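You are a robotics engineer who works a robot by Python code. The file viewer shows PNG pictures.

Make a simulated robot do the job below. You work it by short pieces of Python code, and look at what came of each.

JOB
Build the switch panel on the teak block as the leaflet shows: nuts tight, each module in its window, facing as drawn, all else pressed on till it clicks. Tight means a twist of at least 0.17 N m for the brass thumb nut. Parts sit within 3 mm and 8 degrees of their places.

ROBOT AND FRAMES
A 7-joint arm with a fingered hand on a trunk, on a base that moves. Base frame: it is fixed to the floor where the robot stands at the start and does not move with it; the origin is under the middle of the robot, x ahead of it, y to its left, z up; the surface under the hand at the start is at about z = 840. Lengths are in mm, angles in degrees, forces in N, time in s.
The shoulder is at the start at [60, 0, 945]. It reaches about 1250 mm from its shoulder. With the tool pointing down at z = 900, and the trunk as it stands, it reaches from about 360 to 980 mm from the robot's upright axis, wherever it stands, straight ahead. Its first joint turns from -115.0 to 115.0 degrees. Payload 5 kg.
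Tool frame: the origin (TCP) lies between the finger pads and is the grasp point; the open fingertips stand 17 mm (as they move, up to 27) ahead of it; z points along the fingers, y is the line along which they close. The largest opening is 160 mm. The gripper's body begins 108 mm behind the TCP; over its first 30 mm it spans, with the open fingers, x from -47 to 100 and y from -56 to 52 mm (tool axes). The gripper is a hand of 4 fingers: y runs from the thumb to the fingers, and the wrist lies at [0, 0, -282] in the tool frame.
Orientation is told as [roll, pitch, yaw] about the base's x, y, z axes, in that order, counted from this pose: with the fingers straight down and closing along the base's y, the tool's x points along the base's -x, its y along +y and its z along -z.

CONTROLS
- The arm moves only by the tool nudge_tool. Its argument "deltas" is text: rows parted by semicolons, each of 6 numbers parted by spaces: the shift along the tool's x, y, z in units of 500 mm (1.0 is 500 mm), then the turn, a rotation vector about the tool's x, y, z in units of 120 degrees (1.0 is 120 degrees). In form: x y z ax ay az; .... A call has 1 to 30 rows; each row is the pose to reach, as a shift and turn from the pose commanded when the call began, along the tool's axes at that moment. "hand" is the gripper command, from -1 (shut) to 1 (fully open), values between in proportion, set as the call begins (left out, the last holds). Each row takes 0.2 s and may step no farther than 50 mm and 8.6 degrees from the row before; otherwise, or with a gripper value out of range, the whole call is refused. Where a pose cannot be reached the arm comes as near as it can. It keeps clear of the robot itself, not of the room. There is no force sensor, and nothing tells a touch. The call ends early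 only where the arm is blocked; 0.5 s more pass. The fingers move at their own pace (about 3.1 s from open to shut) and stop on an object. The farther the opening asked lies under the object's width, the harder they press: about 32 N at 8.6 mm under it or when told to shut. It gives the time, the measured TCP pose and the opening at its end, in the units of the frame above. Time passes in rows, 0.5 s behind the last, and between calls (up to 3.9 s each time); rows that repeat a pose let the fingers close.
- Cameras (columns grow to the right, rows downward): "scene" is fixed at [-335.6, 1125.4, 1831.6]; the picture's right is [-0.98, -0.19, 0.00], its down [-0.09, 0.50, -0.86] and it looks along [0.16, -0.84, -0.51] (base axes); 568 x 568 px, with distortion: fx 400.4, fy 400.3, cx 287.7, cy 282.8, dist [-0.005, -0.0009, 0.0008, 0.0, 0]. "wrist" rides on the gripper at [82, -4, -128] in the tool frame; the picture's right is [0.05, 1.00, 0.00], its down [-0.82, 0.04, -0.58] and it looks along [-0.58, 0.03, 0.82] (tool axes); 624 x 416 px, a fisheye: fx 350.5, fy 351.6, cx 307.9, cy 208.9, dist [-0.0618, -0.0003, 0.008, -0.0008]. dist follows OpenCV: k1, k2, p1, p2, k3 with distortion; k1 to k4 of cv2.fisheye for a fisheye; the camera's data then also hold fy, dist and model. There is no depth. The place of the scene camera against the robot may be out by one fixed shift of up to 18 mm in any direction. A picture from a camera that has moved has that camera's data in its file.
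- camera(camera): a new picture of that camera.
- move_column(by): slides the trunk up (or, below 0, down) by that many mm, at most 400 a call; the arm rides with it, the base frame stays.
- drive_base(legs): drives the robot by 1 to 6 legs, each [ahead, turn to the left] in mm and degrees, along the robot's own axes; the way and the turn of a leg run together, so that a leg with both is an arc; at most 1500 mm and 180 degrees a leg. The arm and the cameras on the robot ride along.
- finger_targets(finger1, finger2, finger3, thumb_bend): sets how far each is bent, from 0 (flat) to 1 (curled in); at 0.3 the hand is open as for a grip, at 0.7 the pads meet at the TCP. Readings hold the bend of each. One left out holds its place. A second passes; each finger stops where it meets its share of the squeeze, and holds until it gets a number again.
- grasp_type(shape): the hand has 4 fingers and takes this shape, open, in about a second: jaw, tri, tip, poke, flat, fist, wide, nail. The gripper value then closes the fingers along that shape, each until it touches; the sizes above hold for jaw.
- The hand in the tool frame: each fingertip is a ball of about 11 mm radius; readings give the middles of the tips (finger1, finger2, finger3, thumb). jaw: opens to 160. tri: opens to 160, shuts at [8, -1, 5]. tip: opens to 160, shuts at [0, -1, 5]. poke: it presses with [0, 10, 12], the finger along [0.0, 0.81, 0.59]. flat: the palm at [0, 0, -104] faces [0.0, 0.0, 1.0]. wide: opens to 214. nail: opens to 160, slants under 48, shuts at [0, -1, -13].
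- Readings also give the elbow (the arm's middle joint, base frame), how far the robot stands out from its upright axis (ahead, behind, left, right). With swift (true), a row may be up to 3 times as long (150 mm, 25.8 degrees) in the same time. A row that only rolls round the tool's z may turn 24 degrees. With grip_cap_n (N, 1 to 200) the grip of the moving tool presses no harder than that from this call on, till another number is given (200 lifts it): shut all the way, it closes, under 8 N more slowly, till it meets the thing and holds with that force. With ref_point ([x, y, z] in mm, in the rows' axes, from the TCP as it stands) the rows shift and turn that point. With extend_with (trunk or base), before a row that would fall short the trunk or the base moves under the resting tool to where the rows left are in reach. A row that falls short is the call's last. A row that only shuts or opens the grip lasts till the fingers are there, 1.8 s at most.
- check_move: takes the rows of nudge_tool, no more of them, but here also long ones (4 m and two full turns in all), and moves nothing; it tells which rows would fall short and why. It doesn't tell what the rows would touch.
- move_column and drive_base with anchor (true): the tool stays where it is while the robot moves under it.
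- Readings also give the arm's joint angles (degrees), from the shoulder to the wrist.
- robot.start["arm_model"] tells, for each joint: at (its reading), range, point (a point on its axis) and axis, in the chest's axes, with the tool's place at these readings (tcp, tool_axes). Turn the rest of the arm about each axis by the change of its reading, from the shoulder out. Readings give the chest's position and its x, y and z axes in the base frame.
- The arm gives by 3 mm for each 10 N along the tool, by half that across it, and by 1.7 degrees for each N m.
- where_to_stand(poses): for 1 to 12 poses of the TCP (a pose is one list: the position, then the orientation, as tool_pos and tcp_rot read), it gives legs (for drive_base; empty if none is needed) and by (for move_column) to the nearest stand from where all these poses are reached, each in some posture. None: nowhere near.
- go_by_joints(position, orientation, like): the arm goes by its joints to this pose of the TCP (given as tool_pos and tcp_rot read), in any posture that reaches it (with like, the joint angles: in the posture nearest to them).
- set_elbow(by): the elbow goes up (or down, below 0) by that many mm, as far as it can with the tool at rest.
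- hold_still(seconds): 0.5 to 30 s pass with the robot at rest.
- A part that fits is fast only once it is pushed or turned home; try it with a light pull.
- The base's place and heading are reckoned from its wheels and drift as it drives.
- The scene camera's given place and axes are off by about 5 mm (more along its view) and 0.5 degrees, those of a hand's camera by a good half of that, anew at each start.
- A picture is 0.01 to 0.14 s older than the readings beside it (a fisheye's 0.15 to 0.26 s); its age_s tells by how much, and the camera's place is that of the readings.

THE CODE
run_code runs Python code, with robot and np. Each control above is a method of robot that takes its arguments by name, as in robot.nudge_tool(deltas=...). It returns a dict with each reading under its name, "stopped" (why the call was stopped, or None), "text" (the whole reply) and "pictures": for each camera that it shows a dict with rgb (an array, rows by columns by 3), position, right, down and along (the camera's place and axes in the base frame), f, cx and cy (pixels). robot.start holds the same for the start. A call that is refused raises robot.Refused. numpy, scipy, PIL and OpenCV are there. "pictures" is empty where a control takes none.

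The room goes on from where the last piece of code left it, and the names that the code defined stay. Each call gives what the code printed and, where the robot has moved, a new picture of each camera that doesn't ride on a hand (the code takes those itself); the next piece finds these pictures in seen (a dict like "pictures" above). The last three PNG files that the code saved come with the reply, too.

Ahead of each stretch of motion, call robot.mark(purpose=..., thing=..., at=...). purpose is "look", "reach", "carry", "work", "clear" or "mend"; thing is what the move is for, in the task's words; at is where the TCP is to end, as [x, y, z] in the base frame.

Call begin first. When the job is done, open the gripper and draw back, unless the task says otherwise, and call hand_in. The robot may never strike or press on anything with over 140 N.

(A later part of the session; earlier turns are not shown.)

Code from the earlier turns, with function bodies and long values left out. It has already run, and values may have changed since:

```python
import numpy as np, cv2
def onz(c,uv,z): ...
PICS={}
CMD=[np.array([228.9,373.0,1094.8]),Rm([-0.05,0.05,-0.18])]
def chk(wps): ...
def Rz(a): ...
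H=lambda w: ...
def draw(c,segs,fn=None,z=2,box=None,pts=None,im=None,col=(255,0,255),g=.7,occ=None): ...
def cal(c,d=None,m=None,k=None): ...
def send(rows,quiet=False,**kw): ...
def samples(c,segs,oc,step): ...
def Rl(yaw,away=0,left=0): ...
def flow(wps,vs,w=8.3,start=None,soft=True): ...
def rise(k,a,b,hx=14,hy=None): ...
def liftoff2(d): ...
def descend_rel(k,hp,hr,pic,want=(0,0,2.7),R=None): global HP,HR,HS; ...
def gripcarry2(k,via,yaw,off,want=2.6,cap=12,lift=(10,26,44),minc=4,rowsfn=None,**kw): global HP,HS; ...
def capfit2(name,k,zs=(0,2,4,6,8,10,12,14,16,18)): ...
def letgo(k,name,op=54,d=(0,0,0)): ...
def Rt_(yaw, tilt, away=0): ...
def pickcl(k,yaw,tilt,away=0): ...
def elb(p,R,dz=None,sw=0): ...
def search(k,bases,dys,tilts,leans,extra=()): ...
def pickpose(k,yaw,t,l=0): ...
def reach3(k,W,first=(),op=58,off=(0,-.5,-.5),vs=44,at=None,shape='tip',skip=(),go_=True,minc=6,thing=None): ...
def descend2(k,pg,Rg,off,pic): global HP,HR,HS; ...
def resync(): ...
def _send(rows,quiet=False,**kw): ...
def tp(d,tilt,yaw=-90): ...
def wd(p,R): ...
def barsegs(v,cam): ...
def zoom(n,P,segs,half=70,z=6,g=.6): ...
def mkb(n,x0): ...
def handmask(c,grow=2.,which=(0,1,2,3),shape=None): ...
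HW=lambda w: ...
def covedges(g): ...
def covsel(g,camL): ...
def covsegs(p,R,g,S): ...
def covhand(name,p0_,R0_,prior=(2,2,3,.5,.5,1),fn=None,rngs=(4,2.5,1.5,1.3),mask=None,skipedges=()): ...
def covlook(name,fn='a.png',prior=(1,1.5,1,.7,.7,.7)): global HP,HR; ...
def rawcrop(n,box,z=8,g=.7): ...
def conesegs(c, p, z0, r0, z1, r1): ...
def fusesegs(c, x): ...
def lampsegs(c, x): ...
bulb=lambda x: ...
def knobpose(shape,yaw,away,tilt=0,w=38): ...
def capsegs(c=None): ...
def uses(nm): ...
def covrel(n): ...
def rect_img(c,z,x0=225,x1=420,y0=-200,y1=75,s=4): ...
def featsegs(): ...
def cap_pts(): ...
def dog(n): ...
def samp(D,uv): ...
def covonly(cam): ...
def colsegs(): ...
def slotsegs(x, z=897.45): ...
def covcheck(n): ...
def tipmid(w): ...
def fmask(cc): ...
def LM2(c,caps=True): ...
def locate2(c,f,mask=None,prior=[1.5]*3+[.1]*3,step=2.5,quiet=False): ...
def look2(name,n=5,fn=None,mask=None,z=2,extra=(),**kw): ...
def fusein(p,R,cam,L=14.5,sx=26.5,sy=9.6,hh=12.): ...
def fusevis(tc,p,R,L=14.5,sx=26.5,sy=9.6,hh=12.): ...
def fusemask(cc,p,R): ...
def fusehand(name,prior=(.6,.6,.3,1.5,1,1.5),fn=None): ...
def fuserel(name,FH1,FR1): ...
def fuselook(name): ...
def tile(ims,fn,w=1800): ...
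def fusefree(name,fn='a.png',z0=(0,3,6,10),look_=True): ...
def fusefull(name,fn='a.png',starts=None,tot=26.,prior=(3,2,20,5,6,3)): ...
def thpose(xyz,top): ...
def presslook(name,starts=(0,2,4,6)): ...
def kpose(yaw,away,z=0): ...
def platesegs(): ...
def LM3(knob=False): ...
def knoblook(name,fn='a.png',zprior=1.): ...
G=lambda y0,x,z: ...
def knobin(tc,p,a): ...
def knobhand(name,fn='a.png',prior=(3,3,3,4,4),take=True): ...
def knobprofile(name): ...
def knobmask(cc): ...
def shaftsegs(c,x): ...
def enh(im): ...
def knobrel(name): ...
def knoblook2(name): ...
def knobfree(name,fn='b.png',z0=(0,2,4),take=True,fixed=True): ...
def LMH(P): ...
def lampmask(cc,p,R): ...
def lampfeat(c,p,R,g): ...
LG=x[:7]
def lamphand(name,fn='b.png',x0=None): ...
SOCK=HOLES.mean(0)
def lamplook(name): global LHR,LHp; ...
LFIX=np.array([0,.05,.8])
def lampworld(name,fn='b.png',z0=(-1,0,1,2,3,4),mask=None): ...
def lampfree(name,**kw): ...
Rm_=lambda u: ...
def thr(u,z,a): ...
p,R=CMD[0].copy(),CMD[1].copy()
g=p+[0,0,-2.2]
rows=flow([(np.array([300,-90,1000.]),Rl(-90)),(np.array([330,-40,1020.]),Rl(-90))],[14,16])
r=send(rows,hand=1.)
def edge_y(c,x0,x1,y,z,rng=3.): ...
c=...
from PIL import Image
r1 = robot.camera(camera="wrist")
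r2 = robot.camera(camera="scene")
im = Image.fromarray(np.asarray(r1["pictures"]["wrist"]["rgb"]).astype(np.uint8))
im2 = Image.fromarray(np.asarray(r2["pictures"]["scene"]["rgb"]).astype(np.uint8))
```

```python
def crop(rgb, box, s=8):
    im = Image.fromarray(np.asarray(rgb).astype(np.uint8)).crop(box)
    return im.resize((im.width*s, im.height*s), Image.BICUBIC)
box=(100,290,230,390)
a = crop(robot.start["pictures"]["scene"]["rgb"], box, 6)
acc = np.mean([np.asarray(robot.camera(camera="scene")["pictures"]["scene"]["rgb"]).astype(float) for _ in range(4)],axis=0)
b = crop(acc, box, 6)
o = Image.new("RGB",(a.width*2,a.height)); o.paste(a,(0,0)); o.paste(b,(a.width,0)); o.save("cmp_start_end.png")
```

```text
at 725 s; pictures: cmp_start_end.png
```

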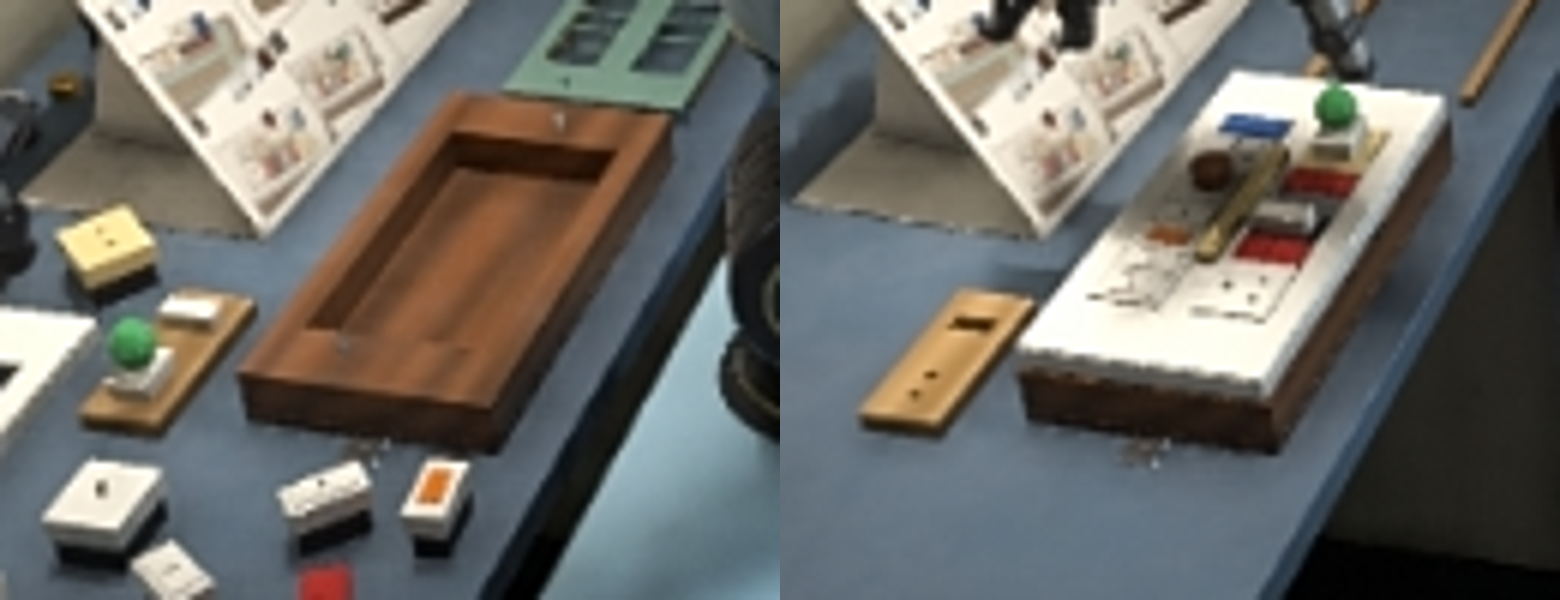

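Request:
hand_in()

```text
Handed in.
```

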